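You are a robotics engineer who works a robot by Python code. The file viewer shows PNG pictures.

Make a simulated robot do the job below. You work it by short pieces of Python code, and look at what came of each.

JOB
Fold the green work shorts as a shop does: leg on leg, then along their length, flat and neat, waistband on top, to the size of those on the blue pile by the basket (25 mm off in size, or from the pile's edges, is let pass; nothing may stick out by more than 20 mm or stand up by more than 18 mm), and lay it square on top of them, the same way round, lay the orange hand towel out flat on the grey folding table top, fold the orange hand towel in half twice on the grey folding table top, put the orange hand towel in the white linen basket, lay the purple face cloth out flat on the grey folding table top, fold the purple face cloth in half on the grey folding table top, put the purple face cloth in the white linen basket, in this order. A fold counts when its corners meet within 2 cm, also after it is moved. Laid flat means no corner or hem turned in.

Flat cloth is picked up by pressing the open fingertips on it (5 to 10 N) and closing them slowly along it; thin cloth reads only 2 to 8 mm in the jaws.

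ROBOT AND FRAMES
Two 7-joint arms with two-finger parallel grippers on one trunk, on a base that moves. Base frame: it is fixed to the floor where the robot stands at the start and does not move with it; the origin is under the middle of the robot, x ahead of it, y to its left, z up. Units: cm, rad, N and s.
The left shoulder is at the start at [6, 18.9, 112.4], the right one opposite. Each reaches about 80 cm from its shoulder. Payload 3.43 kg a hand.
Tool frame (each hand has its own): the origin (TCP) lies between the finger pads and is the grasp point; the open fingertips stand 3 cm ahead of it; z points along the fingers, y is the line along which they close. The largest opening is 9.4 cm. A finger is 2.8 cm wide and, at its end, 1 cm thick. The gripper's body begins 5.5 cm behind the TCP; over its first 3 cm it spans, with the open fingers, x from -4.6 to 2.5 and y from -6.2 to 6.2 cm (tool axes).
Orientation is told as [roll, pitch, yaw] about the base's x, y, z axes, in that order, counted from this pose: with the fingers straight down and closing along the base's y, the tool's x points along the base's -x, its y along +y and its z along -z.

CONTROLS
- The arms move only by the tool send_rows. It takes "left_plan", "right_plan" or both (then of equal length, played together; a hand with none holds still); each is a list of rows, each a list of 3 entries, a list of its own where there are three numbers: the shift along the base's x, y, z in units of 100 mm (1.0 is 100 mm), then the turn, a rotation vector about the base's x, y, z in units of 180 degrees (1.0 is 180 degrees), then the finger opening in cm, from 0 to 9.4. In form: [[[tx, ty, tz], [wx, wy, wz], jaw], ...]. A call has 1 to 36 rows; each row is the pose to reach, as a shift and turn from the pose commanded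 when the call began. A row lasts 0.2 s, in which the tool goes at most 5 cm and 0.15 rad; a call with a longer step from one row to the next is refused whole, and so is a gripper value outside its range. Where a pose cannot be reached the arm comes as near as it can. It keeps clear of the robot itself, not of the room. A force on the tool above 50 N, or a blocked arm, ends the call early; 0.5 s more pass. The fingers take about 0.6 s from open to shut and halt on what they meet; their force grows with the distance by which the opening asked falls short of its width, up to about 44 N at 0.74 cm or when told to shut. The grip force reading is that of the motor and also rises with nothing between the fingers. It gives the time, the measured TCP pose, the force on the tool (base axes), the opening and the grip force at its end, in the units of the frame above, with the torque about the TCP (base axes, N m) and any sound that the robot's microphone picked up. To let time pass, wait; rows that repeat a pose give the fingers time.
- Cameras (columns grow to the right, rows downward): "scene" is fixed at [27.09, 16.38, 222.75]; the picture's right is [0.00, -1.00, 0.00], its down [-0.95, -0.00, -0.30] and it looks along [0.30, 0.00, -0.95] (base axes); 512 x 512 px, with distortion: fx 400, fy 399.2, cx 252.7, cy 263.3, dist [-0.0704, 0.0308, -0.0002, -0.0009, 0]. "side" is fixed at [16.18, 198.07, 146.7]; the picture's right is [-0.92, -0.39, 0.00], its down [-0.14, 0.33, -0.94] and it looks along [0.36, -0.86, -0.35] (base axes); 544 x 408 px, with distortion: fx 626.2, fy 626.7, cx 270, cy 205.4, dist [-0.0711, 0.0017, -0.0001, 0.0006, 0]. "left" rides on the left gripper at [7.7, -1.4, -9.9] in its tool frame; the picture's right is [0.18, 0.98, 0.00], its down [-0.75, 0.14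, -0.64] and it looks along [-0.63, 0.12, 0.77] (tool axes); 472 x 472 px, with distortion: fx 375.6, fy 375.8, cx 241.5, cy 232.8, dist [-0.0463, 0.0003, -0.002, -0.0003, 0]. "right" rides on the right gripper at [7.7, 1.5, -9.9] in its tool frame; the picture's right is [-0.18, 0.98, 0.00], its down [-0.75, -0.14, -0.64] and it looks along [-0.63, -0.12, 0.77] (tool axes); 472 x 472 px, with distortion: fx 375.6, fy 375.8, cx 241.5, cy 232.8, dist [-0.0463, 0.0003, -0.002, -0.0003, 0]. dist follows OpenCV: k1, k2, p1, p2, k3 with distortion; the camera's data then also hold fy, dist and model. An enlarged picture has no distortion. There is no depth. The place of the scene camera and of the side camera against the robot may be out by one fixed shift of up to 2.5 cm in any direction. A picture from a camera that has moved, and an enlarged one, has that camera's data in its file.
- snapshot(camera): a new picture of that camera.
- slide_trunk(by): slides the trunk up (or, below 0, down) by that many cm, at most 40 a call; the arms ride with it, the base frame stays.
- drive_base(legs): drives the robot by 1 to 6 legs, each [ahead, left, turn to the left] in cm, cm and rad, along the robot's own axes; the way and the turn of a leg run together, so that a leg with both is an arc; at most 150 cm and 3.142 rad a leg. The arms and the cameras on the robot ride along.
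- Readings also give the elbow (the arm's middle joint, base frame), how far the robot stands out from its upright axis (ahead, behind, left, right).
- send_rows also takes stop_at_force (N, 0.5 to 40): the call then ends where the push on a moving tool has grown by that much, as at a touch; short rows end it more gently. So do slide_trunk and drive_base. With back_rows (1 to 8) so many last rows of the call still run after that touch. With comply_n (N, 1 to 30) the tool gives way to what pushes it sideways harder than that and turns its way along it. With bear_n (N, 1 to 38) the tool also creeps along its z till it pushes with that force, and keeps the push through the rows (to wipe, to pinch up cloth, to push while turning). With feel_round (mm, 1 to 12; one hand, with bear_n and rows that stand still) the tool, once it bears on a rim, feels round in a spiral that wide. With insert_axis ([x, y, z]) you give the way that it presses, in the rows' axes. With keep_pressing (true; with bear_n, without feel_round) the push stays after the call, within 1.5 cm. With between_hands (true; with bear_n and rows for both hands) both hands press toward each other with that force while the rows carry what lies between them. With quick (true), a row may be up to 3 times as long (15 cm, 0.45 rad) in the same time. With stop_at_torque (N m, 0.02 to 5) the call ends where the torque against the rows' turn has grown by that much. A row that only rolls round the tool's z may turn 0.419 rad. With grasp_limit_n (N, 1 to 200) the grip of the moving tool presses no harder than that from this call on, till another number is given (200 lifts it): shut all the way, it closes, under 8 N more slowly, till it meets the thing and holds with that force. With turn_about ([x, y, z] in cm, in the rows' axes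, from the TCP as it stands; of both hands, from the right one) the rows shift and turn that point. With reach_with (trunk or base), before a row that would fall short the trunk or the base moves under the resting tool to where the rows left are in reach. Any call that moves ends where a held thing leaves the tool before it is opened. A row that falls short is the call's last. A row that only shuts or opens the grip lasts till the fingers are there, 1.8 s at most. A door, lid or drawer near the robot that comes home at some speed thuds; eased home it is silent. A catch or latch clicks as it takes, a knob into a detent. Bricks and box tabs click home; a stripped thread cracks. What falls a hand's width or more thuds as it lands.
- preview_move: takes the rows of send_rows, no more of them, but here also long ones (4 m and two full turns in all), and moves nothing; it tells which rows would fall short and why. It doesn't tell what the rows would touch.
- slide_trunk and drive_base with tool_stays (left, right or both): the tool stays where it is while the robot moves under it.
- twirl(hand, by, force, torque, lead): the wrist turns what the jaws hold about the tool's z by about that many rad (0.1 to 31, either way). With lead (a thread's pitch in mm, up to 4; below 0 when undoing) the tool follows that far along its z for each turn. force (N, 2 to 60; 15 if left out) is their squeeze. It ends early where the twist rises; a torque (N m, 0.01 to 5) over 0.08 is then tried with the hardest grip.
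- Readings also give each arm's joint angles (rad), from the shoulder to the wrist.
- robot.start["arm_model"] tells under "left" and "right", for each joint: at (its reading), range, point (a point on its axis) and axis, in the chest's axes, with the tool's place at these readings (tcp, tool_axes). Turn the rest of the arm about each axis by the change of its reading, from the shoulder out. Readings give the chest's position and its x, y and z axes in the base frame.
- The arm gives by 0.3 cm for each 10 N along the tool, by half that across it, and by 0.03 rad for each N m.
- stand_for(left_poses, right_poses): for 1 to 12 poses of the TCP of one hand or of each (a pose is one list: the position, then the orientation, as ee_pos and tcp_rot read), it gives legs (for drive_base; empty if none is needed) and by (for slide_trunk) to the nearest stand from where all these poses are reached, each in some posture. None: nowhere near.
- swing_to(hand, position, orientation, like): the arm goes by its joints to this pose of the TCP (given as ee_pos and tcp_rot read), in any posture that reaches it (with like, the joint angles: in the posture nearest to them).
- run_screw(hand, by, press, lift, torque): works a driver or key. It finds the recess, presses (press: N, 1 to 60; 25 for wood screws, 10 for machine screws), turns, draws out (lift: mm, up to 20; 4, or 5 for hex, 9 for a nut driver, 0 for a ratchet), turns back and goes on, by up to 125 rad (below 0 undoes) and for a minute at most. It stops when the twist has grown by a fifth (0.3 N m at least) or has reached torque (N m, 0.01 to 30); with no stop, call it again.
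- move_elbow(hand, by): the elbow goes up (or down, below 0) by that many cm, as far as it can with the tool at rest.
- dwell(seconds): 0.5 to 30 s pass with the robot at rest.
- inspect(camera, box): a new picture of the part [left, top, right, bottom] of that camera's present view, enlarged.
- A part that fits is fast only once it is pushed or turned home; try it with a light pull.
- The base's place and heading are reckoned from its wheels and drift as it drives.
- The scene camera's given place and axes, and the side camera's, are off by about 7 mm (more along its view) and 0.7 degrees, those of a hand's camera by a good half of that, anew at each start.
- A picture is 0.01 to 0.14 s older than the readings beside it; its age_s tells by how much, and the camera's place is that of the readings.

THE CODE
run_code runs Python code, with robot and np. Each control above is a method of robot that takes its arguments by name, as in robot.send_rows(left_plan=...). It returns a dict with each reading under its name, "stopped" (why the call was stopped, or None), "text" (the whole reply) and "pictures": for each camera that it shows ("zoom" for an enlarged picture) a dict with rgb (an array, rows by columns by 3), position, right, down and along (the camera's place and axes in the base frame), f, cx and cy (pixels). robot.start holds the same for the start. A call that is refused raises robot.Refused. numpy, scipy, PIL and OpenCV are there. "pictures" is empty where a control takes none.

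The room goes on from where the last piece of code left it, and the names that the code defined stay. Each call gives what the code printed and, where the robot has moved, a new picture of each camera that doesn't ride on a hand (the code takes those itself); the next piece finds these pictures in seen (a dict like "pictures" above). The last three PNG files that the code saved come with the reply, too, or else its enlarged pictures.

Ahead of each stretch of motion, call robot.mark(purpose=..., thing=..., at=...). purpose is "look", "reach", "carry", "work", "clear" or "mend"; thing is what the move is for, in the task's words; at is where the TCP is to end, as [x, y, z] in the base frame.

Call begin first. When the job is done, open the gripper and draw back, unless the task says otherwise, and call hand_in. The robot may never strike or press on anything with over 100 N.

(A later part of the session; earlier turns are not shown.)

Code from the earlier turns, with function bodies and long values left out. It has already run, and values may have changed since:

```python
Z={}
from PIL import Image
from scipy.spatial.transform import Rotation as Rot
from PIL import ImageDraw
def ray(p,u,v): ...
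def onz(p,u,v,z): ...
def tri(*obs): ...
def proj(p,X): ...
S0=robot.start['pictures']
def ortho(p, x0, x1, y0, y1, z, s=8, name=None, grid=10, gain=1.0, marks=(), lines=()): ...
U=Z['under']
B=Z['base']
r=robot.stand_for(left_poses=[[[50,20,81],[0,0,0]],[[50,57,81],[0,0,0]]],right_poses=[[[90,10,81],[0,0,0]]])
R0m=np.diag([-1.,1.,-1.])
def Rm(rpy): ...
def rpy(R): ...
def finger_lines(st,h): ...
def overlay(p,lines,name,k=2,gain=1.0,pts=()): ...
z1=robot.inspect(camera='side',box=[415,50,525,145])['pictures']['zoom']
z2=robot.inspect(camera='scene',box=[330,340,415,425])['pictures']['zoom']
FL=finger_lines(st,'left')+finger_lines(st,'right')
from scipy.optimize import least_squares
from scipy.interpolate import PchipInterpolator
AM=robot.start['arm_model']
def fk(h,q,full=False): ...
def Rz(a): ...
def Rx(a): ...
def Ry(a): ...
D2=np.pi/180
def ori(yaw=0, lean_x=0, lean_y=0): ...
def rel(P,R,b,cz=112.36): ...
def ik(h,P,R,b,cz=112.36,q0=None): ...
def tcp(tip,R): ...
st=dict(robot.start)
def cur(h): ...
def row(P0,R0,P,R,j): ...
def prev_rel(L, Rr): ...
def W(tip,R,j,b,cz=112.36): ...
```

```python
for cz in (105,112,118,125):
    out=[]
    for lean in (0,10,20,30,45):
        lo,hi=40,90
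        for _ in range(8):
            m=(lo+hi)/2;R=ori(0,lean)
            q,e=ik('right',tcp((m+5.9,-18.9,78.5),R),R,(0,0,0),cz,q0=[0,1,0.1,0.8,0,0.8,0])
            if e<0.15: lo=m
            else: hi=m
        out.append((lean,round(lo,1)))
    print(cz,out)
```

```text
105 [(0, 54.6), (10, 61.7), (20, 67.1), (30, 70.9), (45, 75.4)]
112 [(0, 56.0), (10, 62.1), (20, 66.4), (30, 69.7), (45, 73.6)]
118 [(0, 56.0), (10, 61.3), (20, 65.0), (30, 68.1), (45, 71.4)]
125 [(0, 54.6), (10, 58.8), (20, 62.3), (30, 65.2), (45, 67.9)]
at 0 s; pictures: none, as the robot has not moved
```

```python
def test(xb,ya,th,ride,nyaw,xn=50.5,xf=88,l0=10,l1=22,rollf=-32,rolln=-35,cz=112.36,nl=0):
    A=(xb,ya,th*D2);Bb=(xb,ya+ride,th*D2);z0=78.5
    L=[];Rr=[]
    if nyaw!=0:
        L.append(W((xn+8,40,100),ori(nyaw/2),4,A,cz));Rr.append(W((70,10,100),ori(0,l0),4,A,cz))
    L+=[W((xn+3,26,92),ori(nyaw,nl),4,A,cz),W((xn,24,z0),ori(nyaw,nl),4,A,cz),W((xn,25.5,z0+7),ori(nyaw,nl,-10),4,A,cz),
        W((xn,25.5+ride,z0+7),ori(nyaw,nl,-10),4,Bb,cz),W((xn+.5,51,z0+5),ori(nyaw,nl,rolln),4,Bb,cz),W((xn+.7,51.5,z0+1.5),ori(nyaw,nl,rolln),4,Bb,cz),W((xn+.7,58,z0+8),ori(nyaw,nl,rolln),4,Bb,cz)]
    Rr+=[W((80,10,92),ori(0,l0),4,A,cz),W((xf,11,z0),ori(0,l0),4,A,cz),W((xf,24,z0+21),ori(0,l0+5,-10),4,A,cz),
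        W((xf,24+ride,z0+21),ori(0,l0+5,-10),4,Bb,cz),W((xf+1,59,z0+12),ori(0,l1,rollf*.8),4,Bb,cz),W((xf+1.3,62,z0+1.5),ori(0,l1,rollf),4,Bb,cz),W((xf,67,z0+8),ori(0,l1+5,rollf*.7),4,Bb,cz)]
    return prev_rel(L,Rr)
for a in [(23,33,0,25,0),(22,33,8,25,0),(26,33,0,25,-180),(26,33,10,25,-180),(25,32,15,25,-180),(28,33,5,25,-180)]:
    print(a,test(*a));print()
```

```text
(23, 33, 0, 25, 0) right hand would fall short: row 3, 4, 5, 6, 7 (row 3: joint 6 at its end (1 is at the shoulder); short by 2.1 cm and 0.017 rad; no clear posture reaches the last pose from here; it does with the base 0.0 cm ahead and 10.0 to the left; with reach_with the robot looks for a place from which the rows are in reach)

(22, 33, 8, 25, 0) right hand would fall short: row 5, 6, 7 (row 5: joint 6 at its end (1 is at the shoulder); short by 4.5 cm and 0.087 rad; another posture of the arm reaches the last pose; with reach_with the robot looks for a place from which the rows are in reach)

(26, 33, 0, 25, -180) left hand would fall short: row 2, 3, 4, 5 (row 2: joint 7 at its end (1 is at the shoulder); short by 3.3 cm and 0.908 rad; another posture of the arm reaches the last pose; with reach_with the robot looks for a place from which the rows are in reach)
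right hand would fall short: row 6, 7, 8 (row 6: joint 6 at its end (1 is at the shoulder); short by 3.3 cm and 0.07 rad; no clear posture reaches the last pose from here; it does with the base 0.0 cm ahead and 10.0 to the left; it does with the tool turned by [0.471, 0.087, 0.227] rad about the base axes; with reach_with the robot looks for a place from which the rows are in reach)

(26, 33, 10, 25, -180) left hand would fall short: row 2, 3, 4, 5 (row 2: joint 7 at its end (1 is at the shoulder); short by 3.1 cm and 0.873 rad; another posture of the arm reaches the last pose; with reach_with the robot looks for a place from which the rows are in reach)
right hand would fall short: row 7, 8 (row 7: joint 6 at its end (1 is at the shoulder); short by 6.0 cm and 0.052 rad; another posture of the arm reaches the last pose; with reach_with the robot looks for a place from which the rows are in reach)

(25, 32, 15, 25, -180) left hand would fall short: row 2, 3, 4, 5 (row 2: joint 7 at its end (1 is at the shoulder); short by 2.9 cm and 0.803 rad; another posture of the arm reaches the last pose; with reach_with the robot looks for a place from which the rows are in reach)
right hand would fall short: row 7 (row 7: joint 6 at its end (1 is at the shoulder); short by 5.4 cm and 0.052 rad; another posture of the arm reaches the last pose; with reach_with the robot looks for a place from which the rows are in reach)

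(28, 33, 5, 25, -180) left hand would fall short: row 2, 3, 4 (row 2: joint 7 at its end (1 is at the shoulder); short by 3.4 cm and 0.942 rad; another posture of the arm reaches the last pose; with reach_with the robot looks for a place from which the rows are in reach)
right hand would fall short: row 7, 8 (row 7: joint 6 at its end (1 is at the shoulder); short by 6.8 cm and 0.07 rad; the last pose is in reach with the trunk moved by -25.0 cm; with reach_with the robot looks for a place from which the rows are in reach)
at 0 s; pictures: scene, side
```

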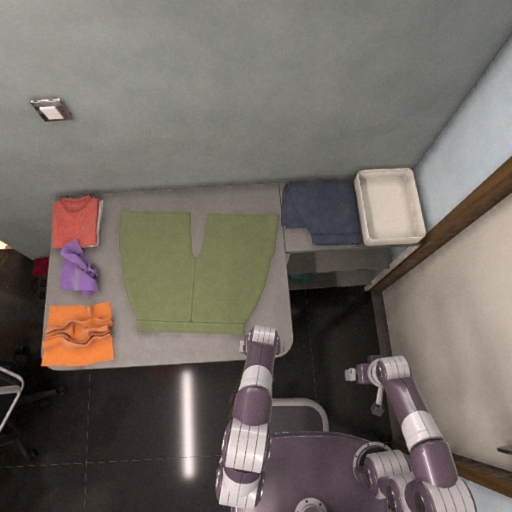

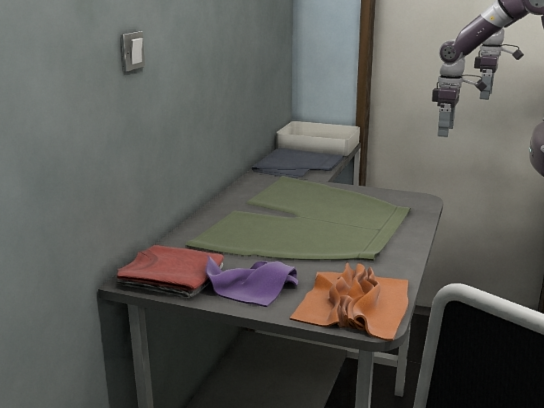

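```python
Z['ch1']=robot.inspect(camera='scene',box=[0,355,85,440])['pictures']['zoom']
Z['ch2']=robot.inspect(camera='side',box=[400,270,544,378])['pictures']['zoom']
# epipolar guide: scene rays of the chair's white frame drawn in the side view
pts=[(22,381),(23,386),(12,405),(1,424),(10,371),(10,388)]
L=[[onz(S0['scene'],u,v,z) for z in np.arange(60,111,5)] for u,v in pts]
overlay(Z['ch2'],L,'a.png',gain=1.5,pts=[q for l in L for q in l[::2]])
overlay(Z['ch1'],[],'b.png',gain=1.5,pts=[l[6] for l in L])
for l in L: print([q.round(1).tolist() for q in l[::2]])
```

```text
[[28.9, 108.4, 60.0], [28.8, 102.7, 70.0], [28.7, 97.1, 80.0], [28.6, 91.4, 90.0], [28.5, 85.8, 100.0], [28.4, 80.1, 110.0]]
[[27.0, 107.7, 60.0], [27.0, 102.1, 70.0], [27.0, 96.5, 80.0], [27.0, 90.8, 90.0], [27.0, 85.2, 100.0], [27.0, 79.6, 110.0]]
[[19.7, 110.9, 60.0], [20.2, 105.1, 70.0], [20.6, 99.3, 80.0], [21.1, 93.5, 90.0], [21.5, 87.7, 100.0], [22.0, 81.9, 110.0]]
[[12.6, 114.1, 60.0], [13.5, 108.1, 70.0], [14.4, 102.1, 80.0], [15.3, 96.1, 90.0], [16.2, 90.1, 100.0], [17.1, 84.1, 110.0]]
[[32.7, 114.0, 60.0], [32.4, 108.0, 70.0], [32.0, 102.0, 80.0], [31.7, 96.0, 90.0], [31.4, 90.0, 100.0], [31.0, 84.0, 110.0]]
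[[26.2, 112.9, 60.0], [26.2, 106.9, 70.0], [26.3, 101.0, 80.0], [26.3, 95.1, 90.0], [26.4, 89.1, 100.0], [26.4, 83.2, 110.0]]
at 0 s; pictures: a.png, b.png
```

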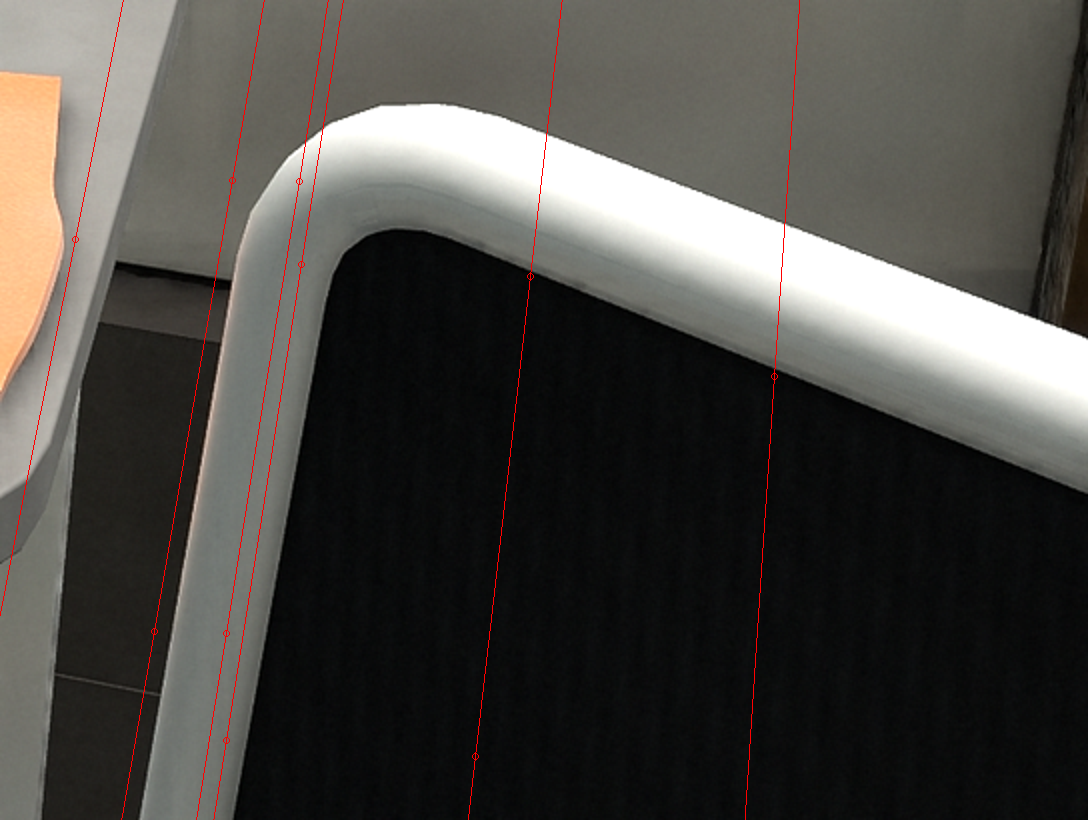

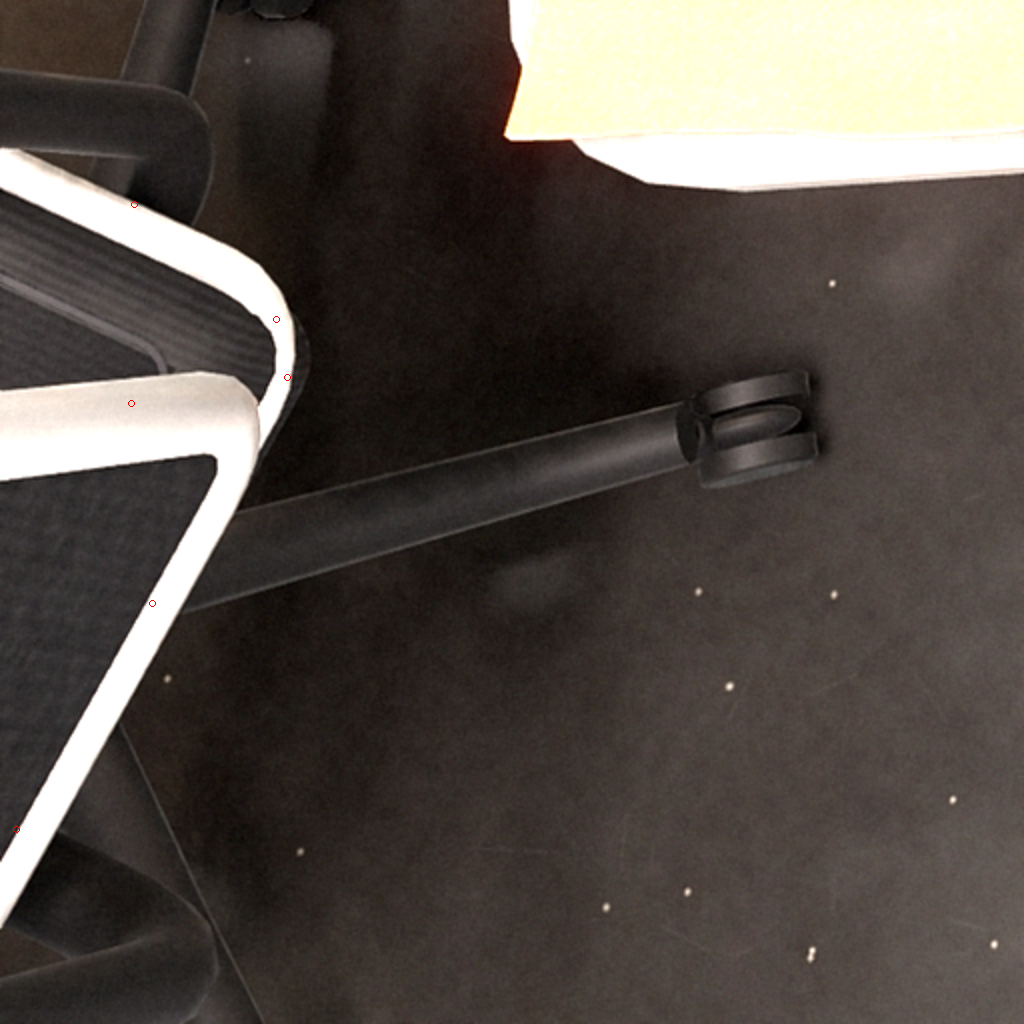

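```python
def unwrap(rows):
    p=np.zeros(3)
    for r in rows:
        v=np.array(r[1]);n=np.linalg.norm(v)
        if n>1e-6:
            alt=v/n*(n-2)
            if np.linalg.norm(alt-p)<np.linalg.norm(v-p): v=alt
        r[1]=list(map(float,v));p=v
    return rows
def prev_rel(L,Rr):
    bx,by,bt=st['robot x, y, heading'];cz0=st['chest position'][2];kw={}
    for h,W_ in(('left',L),('right',Rr)):
        if not W_: continue
        P0,R0=cur(h);rows=[]
        for P,R,j,b,cz in W_:
            p,r=rel(P,R,b,cz);p=Rz(bt)@p+[bx,by,cz0];r=Rz(bt)@r
            rows.append(row(P0,R0,p,r,j))
        kw[h+'_plan']=unwrap(rows)
    return robot.preview_move(**kw)['text']
for a,k in [((22,33,8,26,0),dict(rollf=-15,l1=25)),((23,33,8,26,0),dict(rollf=-20,l1=25,xn=51)),((23,33,12,26,0),dict(rollf=-20,l1=22,xn=51,nl=-5)),((26,33,10,26,-180),dict(rollf=-25,l1=22)),((27,33,5,26,-180),dict(rollf=-22,l1=20)),((28,33,0,27,-180),dict(rollf=-22,l1=22))]:
    print(a,k,test(*a,**k));print()
```

```text
(22, 33, 8, 26, 0) {'rollf': -15, 'l1': 25} every row is in reach

(23, 33, 8, 26, 0) {'rollf': -20, 'l1': 25, 'xn': 51} every row is in reach

(23, 33, 12, 26, 0) {'rollf': -20, 'l1': 22, 'xn': 51, 'nl': -5} every row is in reach

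(26, 33, 10, 26, -180) {'rollf': -25, 'l1': 22} left hand would fall short: row 6, 7, 8 (row 6: joint 2, 3, 7 at its end (1 is at the shoulder); short by 1.6 cm and 0.384 rad; another posture of the arm reaches the last pose; with reach_with the robot looks for a place from which the rows are in reach)

(27, 33, 5, 26, -180) {'rollf': -22, 'l1': 20} left hand would fall short: row 6, 7, 8 (row 6: joint 2, 7 at its end (1 is at the shoulder); short by 1.7 cm and 0.384 rad; another posture of the arm reaches the last pose; with reach_with the robot looks for a place from which the rows are in reach)

(28, 33, 0, 27, -180) {'rollf': -22, 'l1': 22} left hand would fall short: row 6, 7, 8 (row 6: joint 2, 7 at its end (1 is at the shoulder); short by 1.7 cm and 0.401 rad; another posture of the arm reaches the last pose; with reach_with the robot looks for a place from which the rows are in reach)
at 0 s; pictures: scene, side
```

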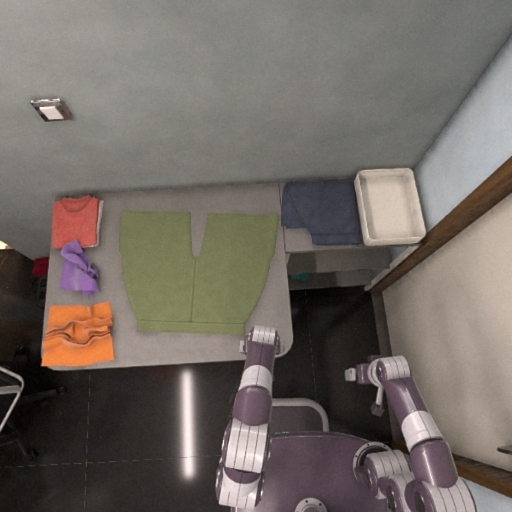

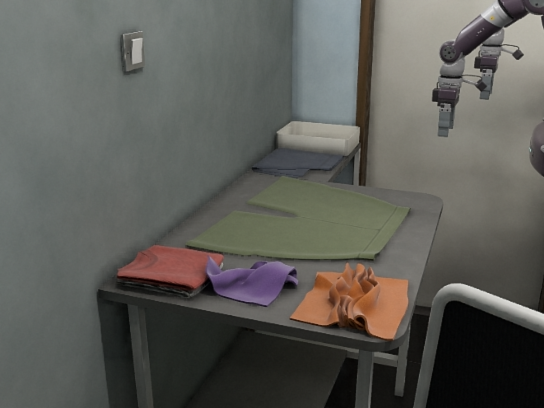

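```python
print(test(22.5,33,10,25,0,rollf=-18,l1=22,xn=50.5,nl=-5))
def upd(r,show=True):
    global st
    for k,v in r.items():
        if k not in('text','pictures'): st[k]=v
    if show:
        print('t',r.get('time'),'stopped:',r.get('stopped'),'base',r.get('robot x, y, heading'),'cz',r.get('chest position'))
        for h in('left','right'):
            if h+'_ee_pos' in r:
                P,R=cur(h);print(' ',h,'tip',(P+3*R[:,2]).round(2),'rot',r[h+'_tcp_rot'],'F',r[h+'_ft_force'],'jaw',r[h+'_gripper_width'],'grip',r[h+'_grip_force'])
        ex=[k for k in r if k not in robot.start]
        if ex: print('  extra',{k:r[k] for k in ex})
    return r
def leg(a,b):
    th=b[2]-a[2];d=Rz(-a[2])[:2,:2]@(np.array(b[:2],float)-np.array(a[:2],float))
    if abs(th)>1e-4:
        V=np.array([[np.sin(th),-(1-np.cos(th))],[1-np.cos(th),np.sin(th)]])/th;d=np.linalg.solve(V,d)
    return [float(d[0]),float(d[1]),float(th)]
def drive(*poses,**kw):
    a=st['robot x, y, heading'];legs=[]
    for p in poses:
        b=(p[0],p[1],p[2]*D2);legs.append(leg(a,b));a=b
    return upd(robot.drive_base(legs=legs,**kw))
robot.mark(purpose='reach',thing='green work shorts',at=[88,11,81.5])
r=drive((11,26,6),(22.5,33,10))
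print(r['text'])
```

```text
every row is in reach
t 3.3 stopped: None base [22.02, 32.63, 0.172] cz [22.38, 32.91, 112.37]
  left tip [ 58.6   52.52 101.72] rot [0.0, 0.011, 0.177] F [0.2, 0.5, -0.3] jaw 9.41 grip 0.1
  right tip [ 55.91  22.21 108.44] rot [-0.005, -0.002, 0.173] F [0.2, -0.3, -0.1] jaw 9.41 grip 0.1
time: 3.3
left_ee_pos: [58.63, 52.53, 104.72]
left_tcp_rot: [0.0, 0.011, 0.177]
left_ft_force: [0.2, 0.5, -0.3]
left_wrist_torque: [-0.05, 0.01, -0.01]
left_gripper_width: 9.41
left_grip_force: 0.1
left_joint angles: [-0.173, 0.113, 0.312, 1.892, 0.0, 0.833, 0.176]
left_elbow: [36.4, 52.5, 141.21]
right_ee_pos: [55.9, 22.22, 111.44]
right_tcp_rot: [-0.005, -0.002, 0.173]
right_ft_force: [0.2, -0.3, -0.1]
right_wrist_torque: [0.04, 0.02, 0.0]
right_gripper_width: 9.41
right_grip_force: 0.1
right_joint angles: [-0.108, -0.093, 0.024, 2.234, -0.007, 0.974, 0.11]
right_elbow: [32.19, 15.51, 144.3]
trunk travel left (down, up): [-69.6, 29.4]
robot x, y, heading: [22.02, 32.63, 0.172]
stands out: [44.0, 26.0, 26.0, 27.0]
chest position: [22.38, 32.91, 112.37]
chest axes: [[0.9852, 0.1712, -0.002], [-0.1712, 0.9852, -0.0004], [0.0019, 0.0008, 1.0]]
at 3 s; pictures: scene, side
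```

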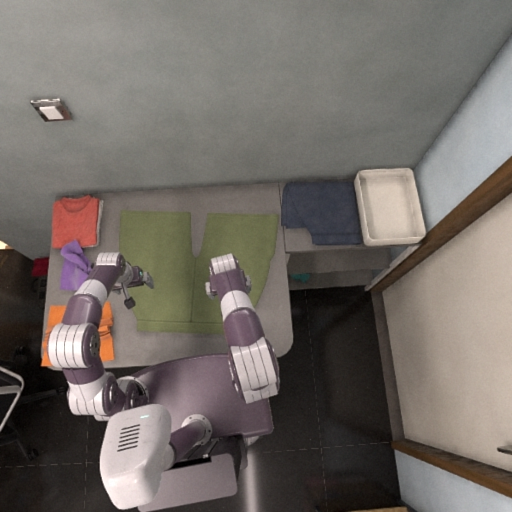

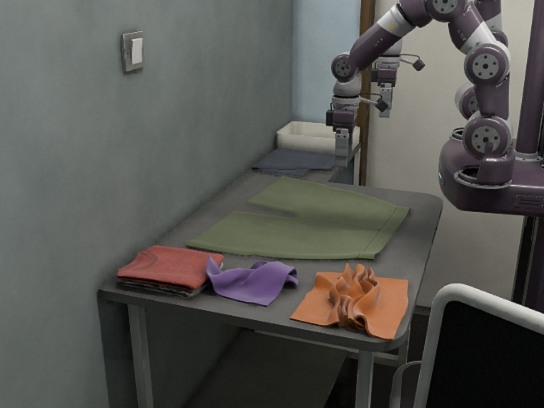

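```python
def snap(c): return robot.snapshot(camera=c)['pictures'][c]
def zoom(c,box): return robot.inspect(camera=c,box=[int(round(b)) for b in box])['pictures']['zoom']
OFF=np.array([0.7,-1.1,0.3])   # robot = fixed camera + OFF
SH=np.array([(47.1,58.33),(51,58.5),(76,67.3),(94.75,68.96),(93.88,41.15),(75.06,38.29),(93.67,34.16),(92.69,6.4),(76,8.6),(49.8,19.3),(45.83,19.25),(47.1,58.33)])
SH3=np.c_[SH,np.full(len(SH),78.9)]
L1=snap('left');R1=snap('right')
overlay(L1,[SH3[[10,0,1]]+OFF,SH3[[9,10]]+OFF],'a.png',gain=1.3);overlay(R1,[SH3[[9,10,0,1]]+OFF],'b.png',gain=1.3)
z1=zoom('side',[310,40,440,175]);overlay(z1,[np.array(l)-OFF for l in finger_lines(st,'left')+finger_lines(st,'right')],'c.png')
for y in (25,33,40,55):
    o,d=ray(S0['side'],515,290);a=(o+d*(y-o[1])/d[1]).round(1)
    o,d=ray(S0['side'],500,214);print(a,(o+d*(y-o[1])/d[1]).round(1))
```

```text
[12.8 25.  60.8] [19.9 25.  83.2]
[13.  33.  64.7] [19.7 33.  86.1]
[13.1 40.  68.2] [19.6 40.  88.7]
[13.4 55.  75.7] [19.2 55.  94.2]
at 3 s; pictures: a.png, b.png, c.png
```

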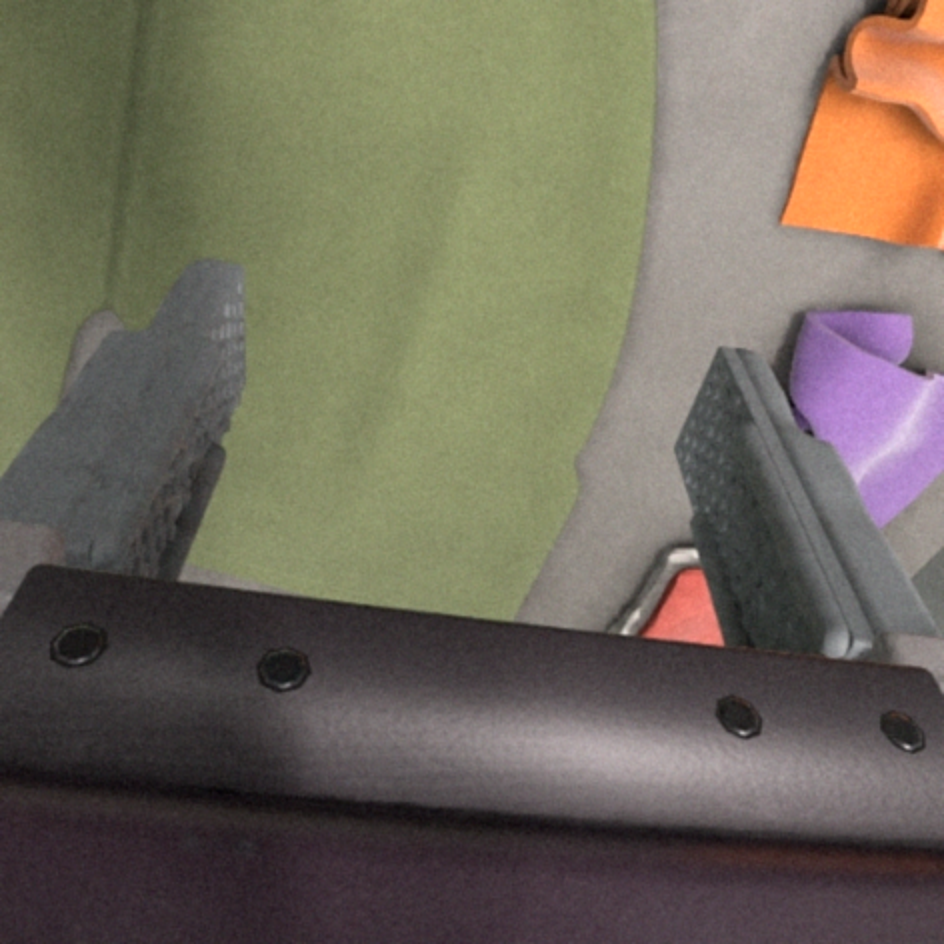

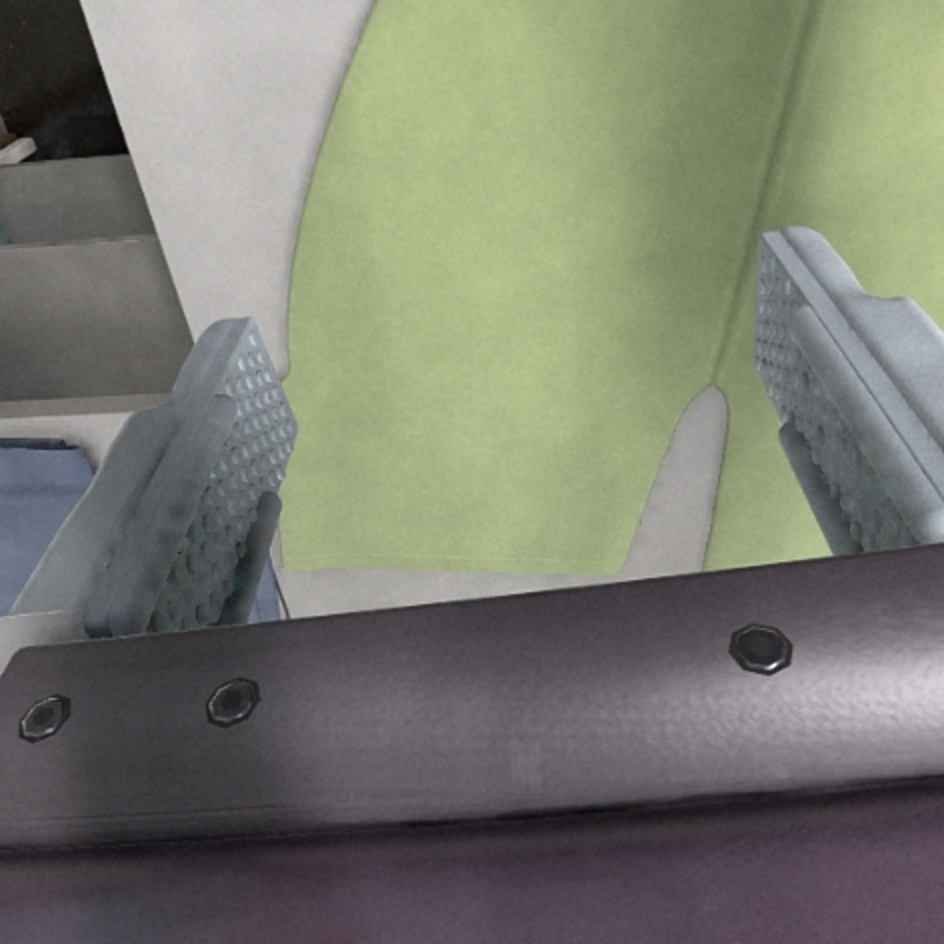

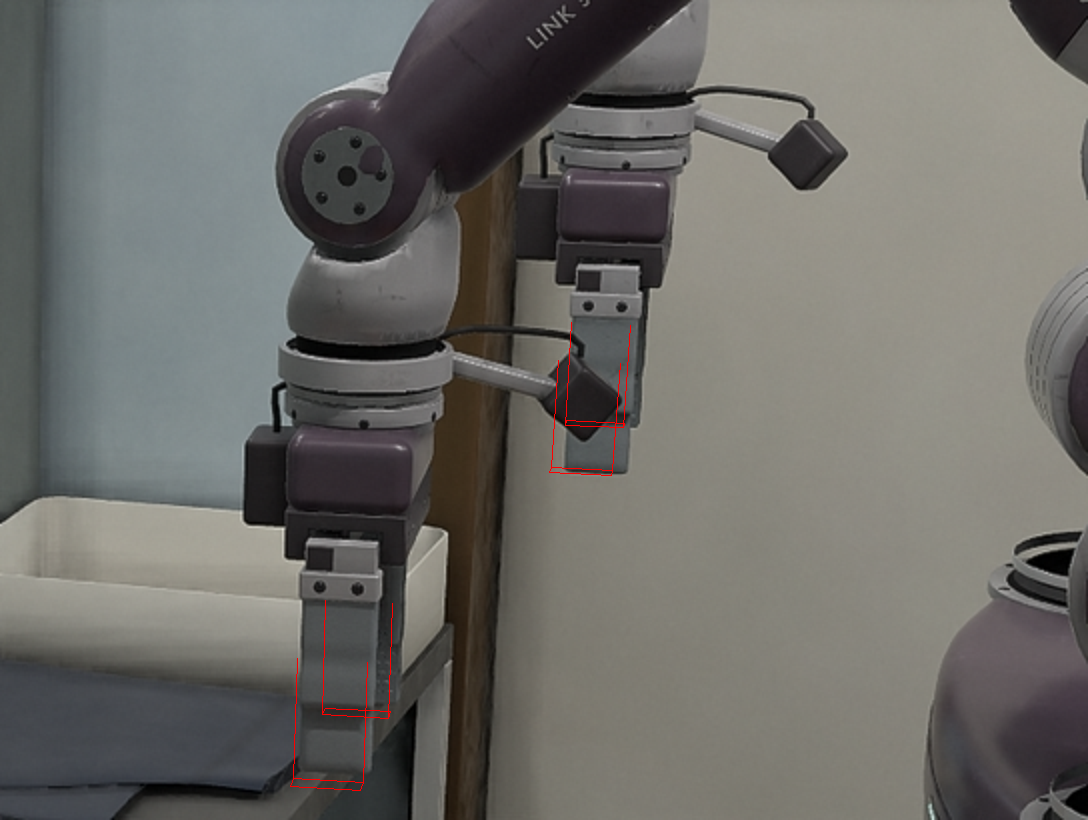

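```python
h2=lambda u,v:(u/2-.5,v/2-.5)
print('crotch',tri((L1,*h2(108,311)),(R1,*h2(714,384))),onz(L1,*h2(108,311),79).round(2),onz(R1,*h2(714,384),79).round(2),'cam',(75.06,38.29))
print('hemRR',onz(R1,*h2(283,570),79).round(2),'cam',(92.69,6.4))
print('towel',onz(L1,*h2(781,225),78.8).round(2),'cam',(58.09,69.6))
print('notchL',onz(L1,*h2(577,462),79).round(2),'cam',onz(Z['sh_sc'],48,217,78.9).round(2))
print('notchR',onz(R1,*h2(287,372),79).round(2),'cam',onz(Z['sh_sc'],445,227,78.9).round(2))
CMD={h:cur(h) for h in('left','right')}
JAW={'left':9.4,'right':9.4}
def sync(h,force=True):
    P,R=cur(h);CMD[h]=(P,R)
def tipof(h):
    P,R=cur(h);return P+3*R[:,2]
def plan(wps,vmax=4.0,wmax=0.13,nmin=2,ease=True,hold=0,n=None):
    # wps: {hand:[(tip,R,jaw),...]} equal lengths; smooth path through them, in step
    K=len(next(iter(wps.values())));D={}
    for h,Wl in wps.items():
        P0,R0=CMD[h];tips=[P0+3*R0[:,2]]+[np.array(w[0],float) for w in Wl]
        rv=unwrap([[0,list(Rot.from_matrix(w[1]@R0.T).as_rotvec()/np.pi)] for w in Wl])
        rv=np.array([[0,0,0]]+[r[1] for r in rv])*np.pi
        D[h]=(np.array(tips),rv,np.array([JAW[h]]+[w[2] for w in Wl],float))
    seg=np.array([max(max(np.linalg.norm(t[i+1]-t[i])/vmax,Rot.from_matrix(Rot.from_rotvec(v[i+1]).as_matrix()@Rot.from_rotvec(v[i]).as_matrix().T).magnitude()/wmax,0.3) for t,v,j in D.values()) for i in range(K)])
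    s=np.r_[0,np.cumsum(seg)];N=n or max(nmin,int(np.ceil(s[-1]*(1.15 if ease else 1))))
    while True:
        u=np.arange(1,N+1)/N
        if ease and N>3:
            wv=np.minimum(1,np.minimum(np.arange(1,N+1),np.arange(N,0,-1))/2.5);u=np.cumsum(wv)/wv.sum()
        out={};ok=True;ends={}
        for h,(t,v,j) in D.items():
            P0,R0=CMD[h];ss=u*s[-1]
            if K>1: T=PchipInterpolator(s,t)(ss);V=PchipInterpolator(s,v)(ss)
            else: T=t[0]+u[:,None]*(t[1]-t[0]);V=u[:,None]*v[1]
            J=np.interp(ss,s,j);rows=[];pp,pr=P0,R0
            for a,b,c in zip(T,V,J):
                R=Rot.from_rotvec(b).as_matrix()@R0;P=a-3*R[:,2]
                if np.linalg.norm(P-pp)>4.9 or Rot.from_matrix(R@pr.T).magnitude()>0.147: ok=False
                rows.append([list(map(float,(P-P0)/10)),list(map(float,b/np.pi)),float(np.clip(c,0,9.4))]);pp,pr=P,R
            rows+=[rows[-1]]*hold;out[h+'_plan']=rows;ends[h]=(pp,pr,rows[-1][2])
        if ok: return out,ends
        N+=1
def go(left=None,right=None,check=True,dry=False,vmax=4.0,wmax=0.13,hold=0,n=None,ease=True,**kw):
    wps={h:w for h,w in(('left',left),('right',right)) if w}
    pl,ends=plan(wps,vmax,wmax,hold=hold,n=n,ease=ease);N=len(next(iter(pl.values())))
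    if check or dry:
        t=robot.preview_move(**pl)['text']
        if dry or 'every row is in reach' not in t:
            print('PREVIEW',N,'rows:',t)
            if dry: return None
            raise RuntimeError('not in reach')
    r=robot.send_rows(**pl,**kw);upd(r)
    for h,(P,R,j) in ends.items():
        JAW[h]=j;Pm,Rmm=cur(h)
        if r['stopped'] or 'bear_n' in kw or np.linalg.norm(Pm-P)>1.0: CMD[h]=(Pm,Rmm)
        else: CMD[h]=(P,R)
    return r
_drive=drive
def drive(*poses,**kw):
    r=_drive(*poses,**kw)
    for h in('left','right'): sync(h)
    return r
```

```text
crotch (array([76.5 , 37.56, 78.57]), [0.25, 0.25]) [75.9  37.75 79.  ] [76.51 37.46 79.  ] cam (75.06, 38.29)
hemRR [94.92  4.81 79.  ] cam (92.69, 6.4)
towel [59.37 68.62 78.8 ] cam (58.09, 69.6)
notchL [76.5  65.46 79.  ] cam [75.59 66.54 78.9 ]
notchR [75.34  8.7  79.  ] cam [74.28  9.83 78.9 ]
at 3 s; pictures: none, as the robot has not moved
```

```python
sync('left');sync('right')
OFF=np.array([1.2,-1.0,0.0])
RN0=ori(-2,-5);RF0=ori(-2,10)
robot.mark(purpose='reach',thing='green work shorts',at=[89,9.4,81.5])
go(left=[((54,38,94),ori(4,-2),7),((50.5,22.0,82.5),RN0,5)],right=[((76,12,97),ori(3,8),7),((88.8,9.4,82.5),RF0,5)])
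L2=snap('left');R2=snap('right')
def drop(h,z):
    L=finger_lines(st,h);return [[np.r_[q[:2],z] for q in l] for l in (L[0],L[3])]
overlay(L2,drop('left',78.7),'a.png',gain=1.3);overlay(R2,drop('right',78.7),'b.png',gain=1.1)
```

```text
t 7.2 stopped: None base [22.02, 32.63, 0.172] cz [22.41, 32.71, 112.36]
  left tip [50.38 21.92 82.66] rot [-0.003, 0.082, -0.035] F [0.1, 0.0, -0.3] jaw 4.99 grip 0.1
  right tip [88.6   9.31 82.61] rot [0.009, -0.175, -0.035] F [0.1, -0.1, -0.4] jaw 4.99 grip 0.1
  extra {"left joints allow a turn about the tool's z of": [3.665, -2.269], "right joints allow a turn about the tool's z of": [2.967, -2.793]}
at 7 s; pictures: scene, side, a.png, b.png
```

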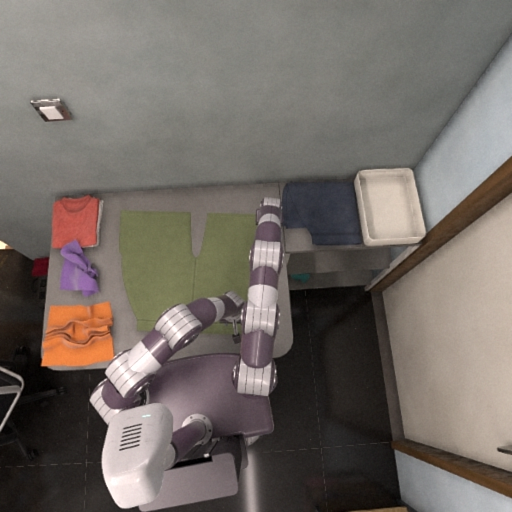

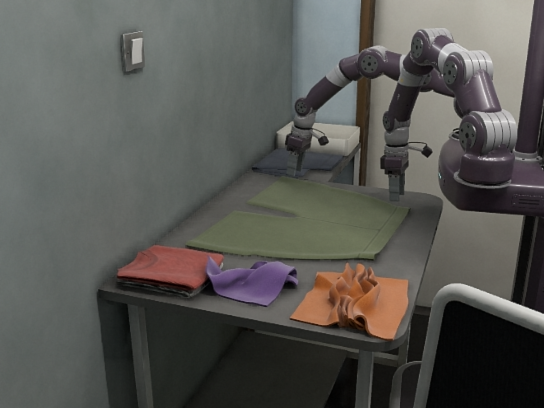

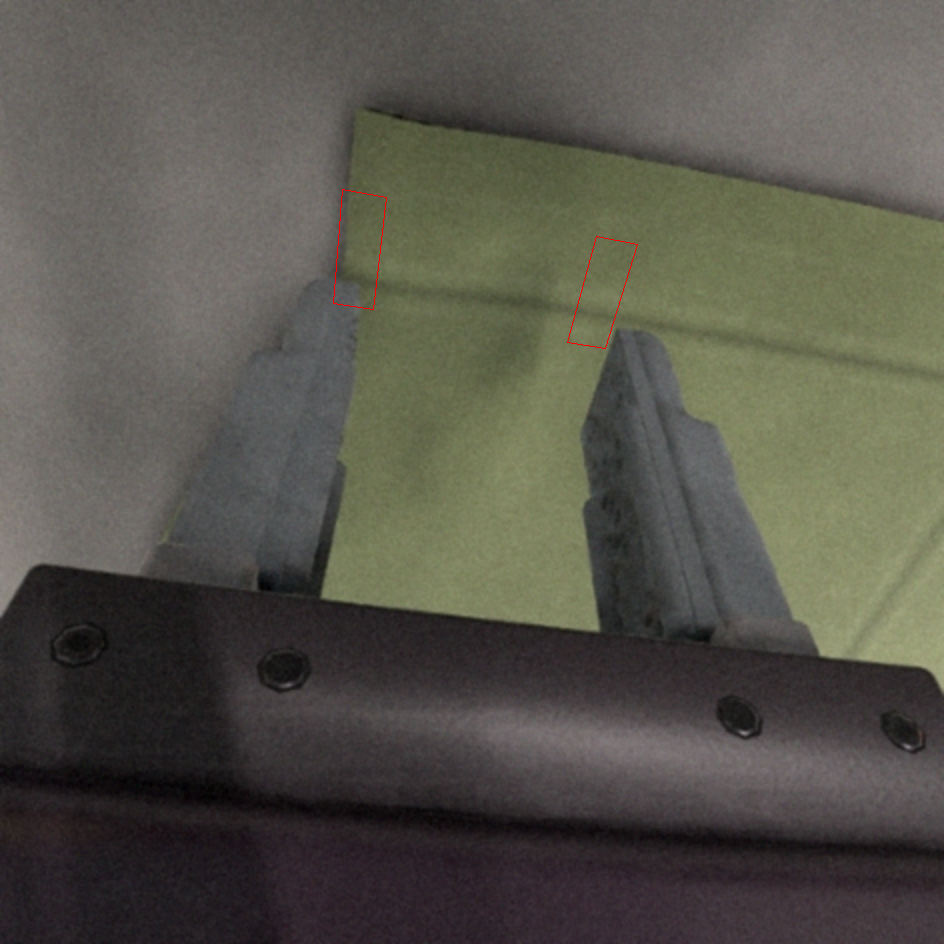

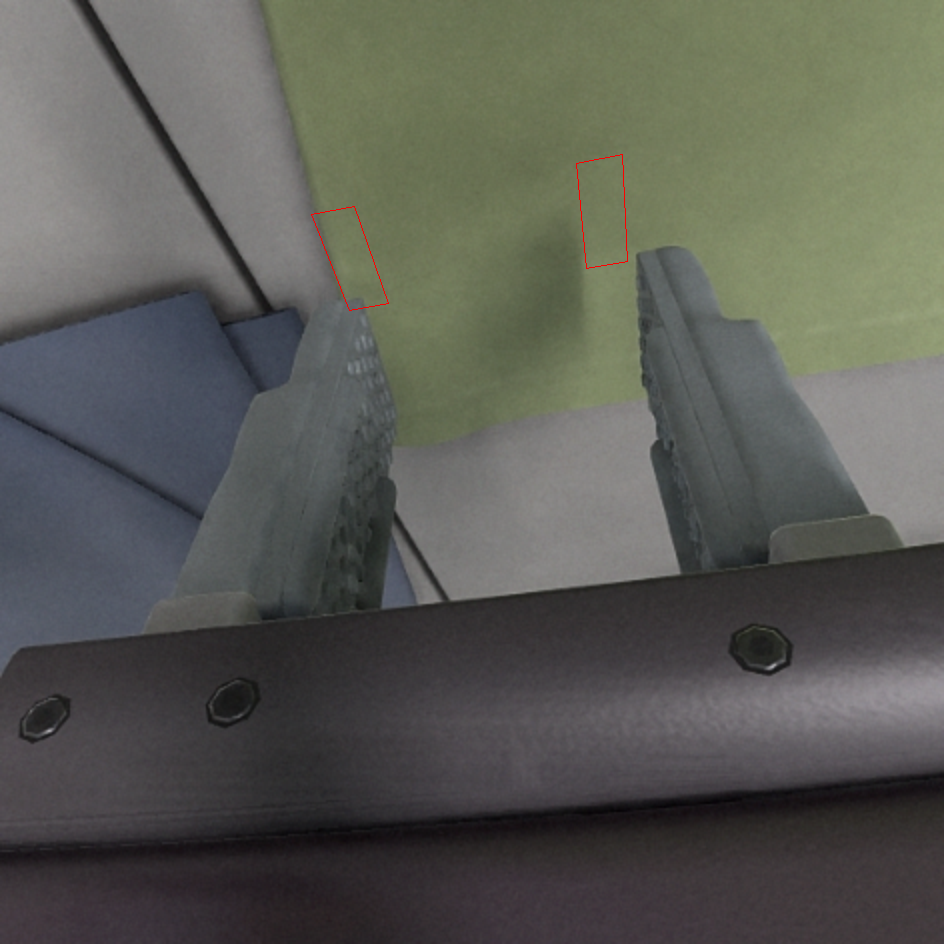

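```python
go(left=[((50.4,22.3,79.6),RN0,5)],right=[((89.0,9.7,79.8),RF0,5)],vmax=1.5)
def still(hs,n,**kw):
    r=robot.send_rows(**{h+'_plan':[[[0,0,0],[0,0,0],JAW[h]]]*n for h in hs},**kw);upd(r)
    if 'bear_n' in kw:
        for h in hs: sync(h)
    return r
r=still(['left','right'],5,bear_n=7)
print(r['text'][:600])
L3=snap('left');R3=snap('right')
overlay(L3,finger_lines(st,'left'),'a.png',gain=1.3);overlay(R3,finger_lines(st,'right'),'b.png',gain=1.1)
```

```text
t 8.4 stopped: None base [22.02, 32.63, 0.172] cz [22.42, 32.7, 112.36]
  left tip [50.27 22.19 79.73] rot [0.0, 0.086, -0.037] F [0.0, -0.1, -0.1] jaw 4.99 grip 0.1
  right tip [88.83  9.58 79.89] rot [0.009, -0.175, -0.035] F [-0.2, -0.1, 0.0] jaw 4.99 grip 0.0
  extra {"left joints allow a turn about the tool's z of": [3.665, -2.269], "right joints allow a turn about the tool's z of": [2.967, -2.793]}
t 9.7 stopped: None base [22.02, 32.63, 0.172] cz [22.3, 32.7, 112.4]
  left tip [50.1  22.26 78.56] rot [0.0, 0.086, -0.037] F [0.3, -0.2, 0.2] jaw 4.99 grip 0.0
  right tip [89.03  9.62 78.87] rot [0.005, -0.174, -0.035] F [-1.6, -0.3, 5.9] jaw 4.99 grip 0.1
  extra {'left_mean force': [0.17, -0.21, -0.04], 'right_mean force': [-0.47, -0.13, 1.19], "left joints allow a turn about the tool's z of": [3.665, -2.269], "right joints allow a turn about the tool's z of": [2.967, -2.793]}
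time: 9.7
left_ee_pos: [50.36, 22.25, 81.55]
left_tcp_rot: [0.0, 0.086, -0.037]
left_ft_force: [0.3, -0.2, 0.2]
left_mean force: [0.17, -0.21, -0.04]
left_wrist_torque: [0.02, 0.02, 0.01]
left_gripper_width: 4.99
left_grip_force: 0.0
left_joint angles: [-1.011, 0.757, 0.489, 1.504, 0.14, 0.452, 0.675]
left_elbow: [42.92, 32.29, 125.71]
right_ee_pos: [88.51, 9.62, 81.82]
right_tcp_rot: [0.005, -0.174, -0.035]
right_ft_force: [-1.6, -0.3, 5.9]
right_mean force: [-0.47, -0.13, 1.19]
right_wrist_torque: [-0.11, 0.04, 0.0]
right_gripper_width: 4.99
right_grip_force: 0.1
right_joint angles: [0.274,
at 10 s; pictures: scene, side, a.png, b.png
```

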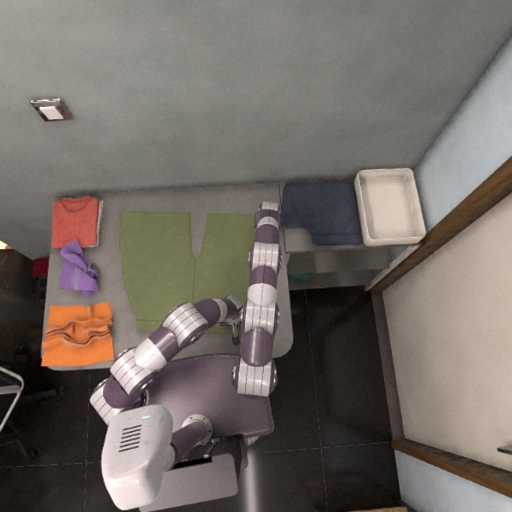

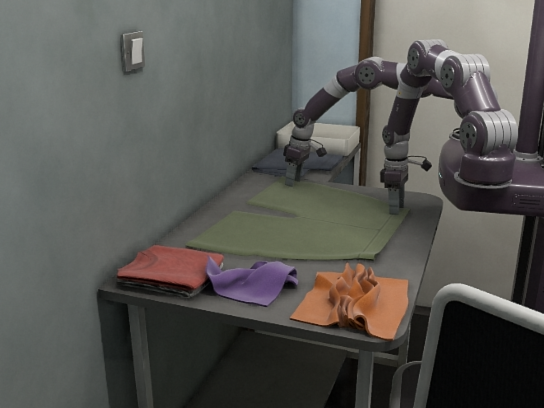

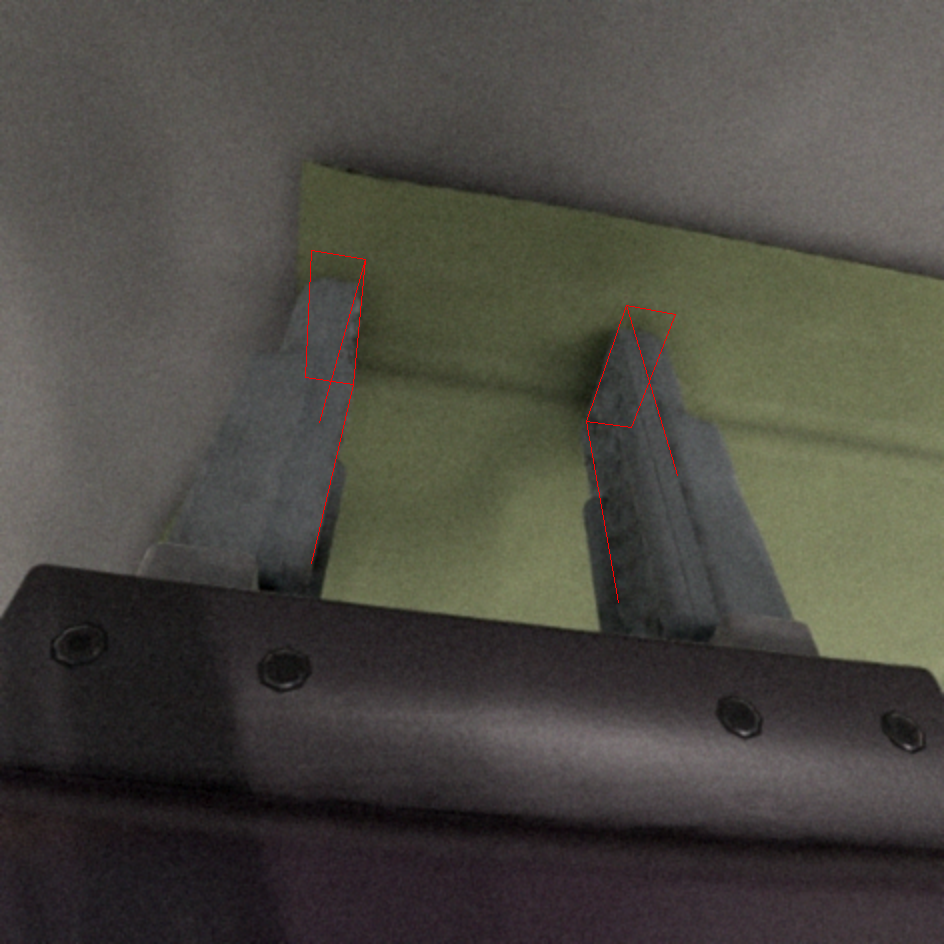

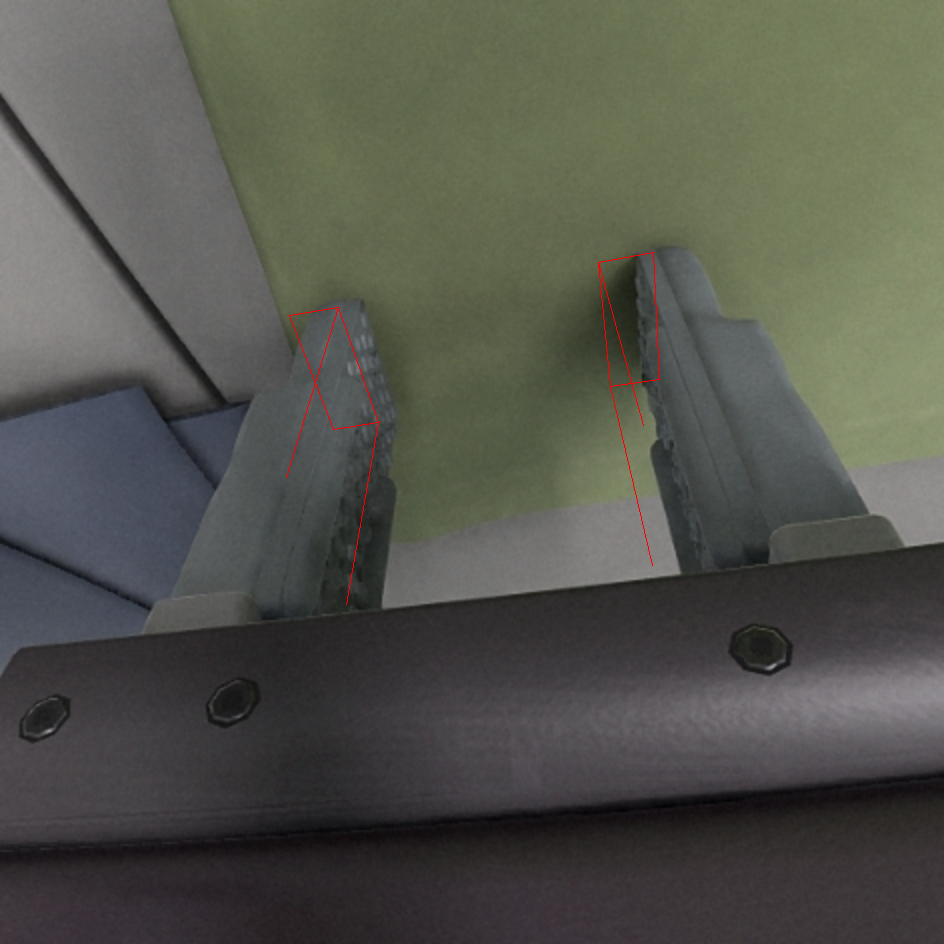

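```python
def pinch(spec,bear=7,pre=4,step=0.5,**kw):
    # spec: {hand: shift vector of the TCP over the closing}
    n=int(np.ceil(max(JAW[h] for h in spec)/step));pl={}
    for h,d in spec.items():
        w=JAW[h];d=np.array(d,float)
        rows=[[[0,0,0],[0,0,0],w]]*pre+[[list(map(float,d*(i/n)/10)),[0,0,0],float(w*(1-i/n))] for i in range(1,n+1)]
        rows+=[rows[-1]]*2;pl[h+'_plan']=rows
    r=robot.send_rows(**pl,bear_n=bear,**kw);upd(r)
    for h in spec: JAW[h]=0.0;sync(h)
    return r
def hands(g=1.3):
    global HL,HR
    HL=snap('left');HR=snap('right')
    im=np.hstack([np.clip(HL['rgb']*g,0,255),np.clip(HR['rgb']*1.1,0,255)]).astype(np.uint8)
    Image.fromarray(im).resize((1416,708),Image.BICUBIC).save('hands.png')
r=pinch({'left':(0.08,2.2,0),'right':(0.08,2.2,0)})
hands()
z=zoom('side',[260,150,430,240]);overlay(z,[],'s.png',gain=1.4)
```

```text
t 13.4 stopped: None base [22.02, 32.63, 0.172] cz [22.25, 32.68, 112.4]
  left tip [50.29 24.23 78.25] rot [-0.007, 0.082, -0.037] F [0.5, -2.3, 9.3] jaw 0.68 grip 9.7
  right tip [89.15 11.71 78.86] rot [0.003, -0.174, -0.032] F [-1.4, -1.4, 7.5] jaw 0.62 grip 12.8
  extra {'left_mean force': [0.76, -2.13, 6.91], 'right_mean force': [-0.73, -1.5, 6.99], "left joints allow a turn about the tool's z of": [3.665, -2.269], "right joints allow a turn about the tool's z of": [2.967, -2.967]}
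at 13 s; pictures: scene, side, hands.png, s.png
```

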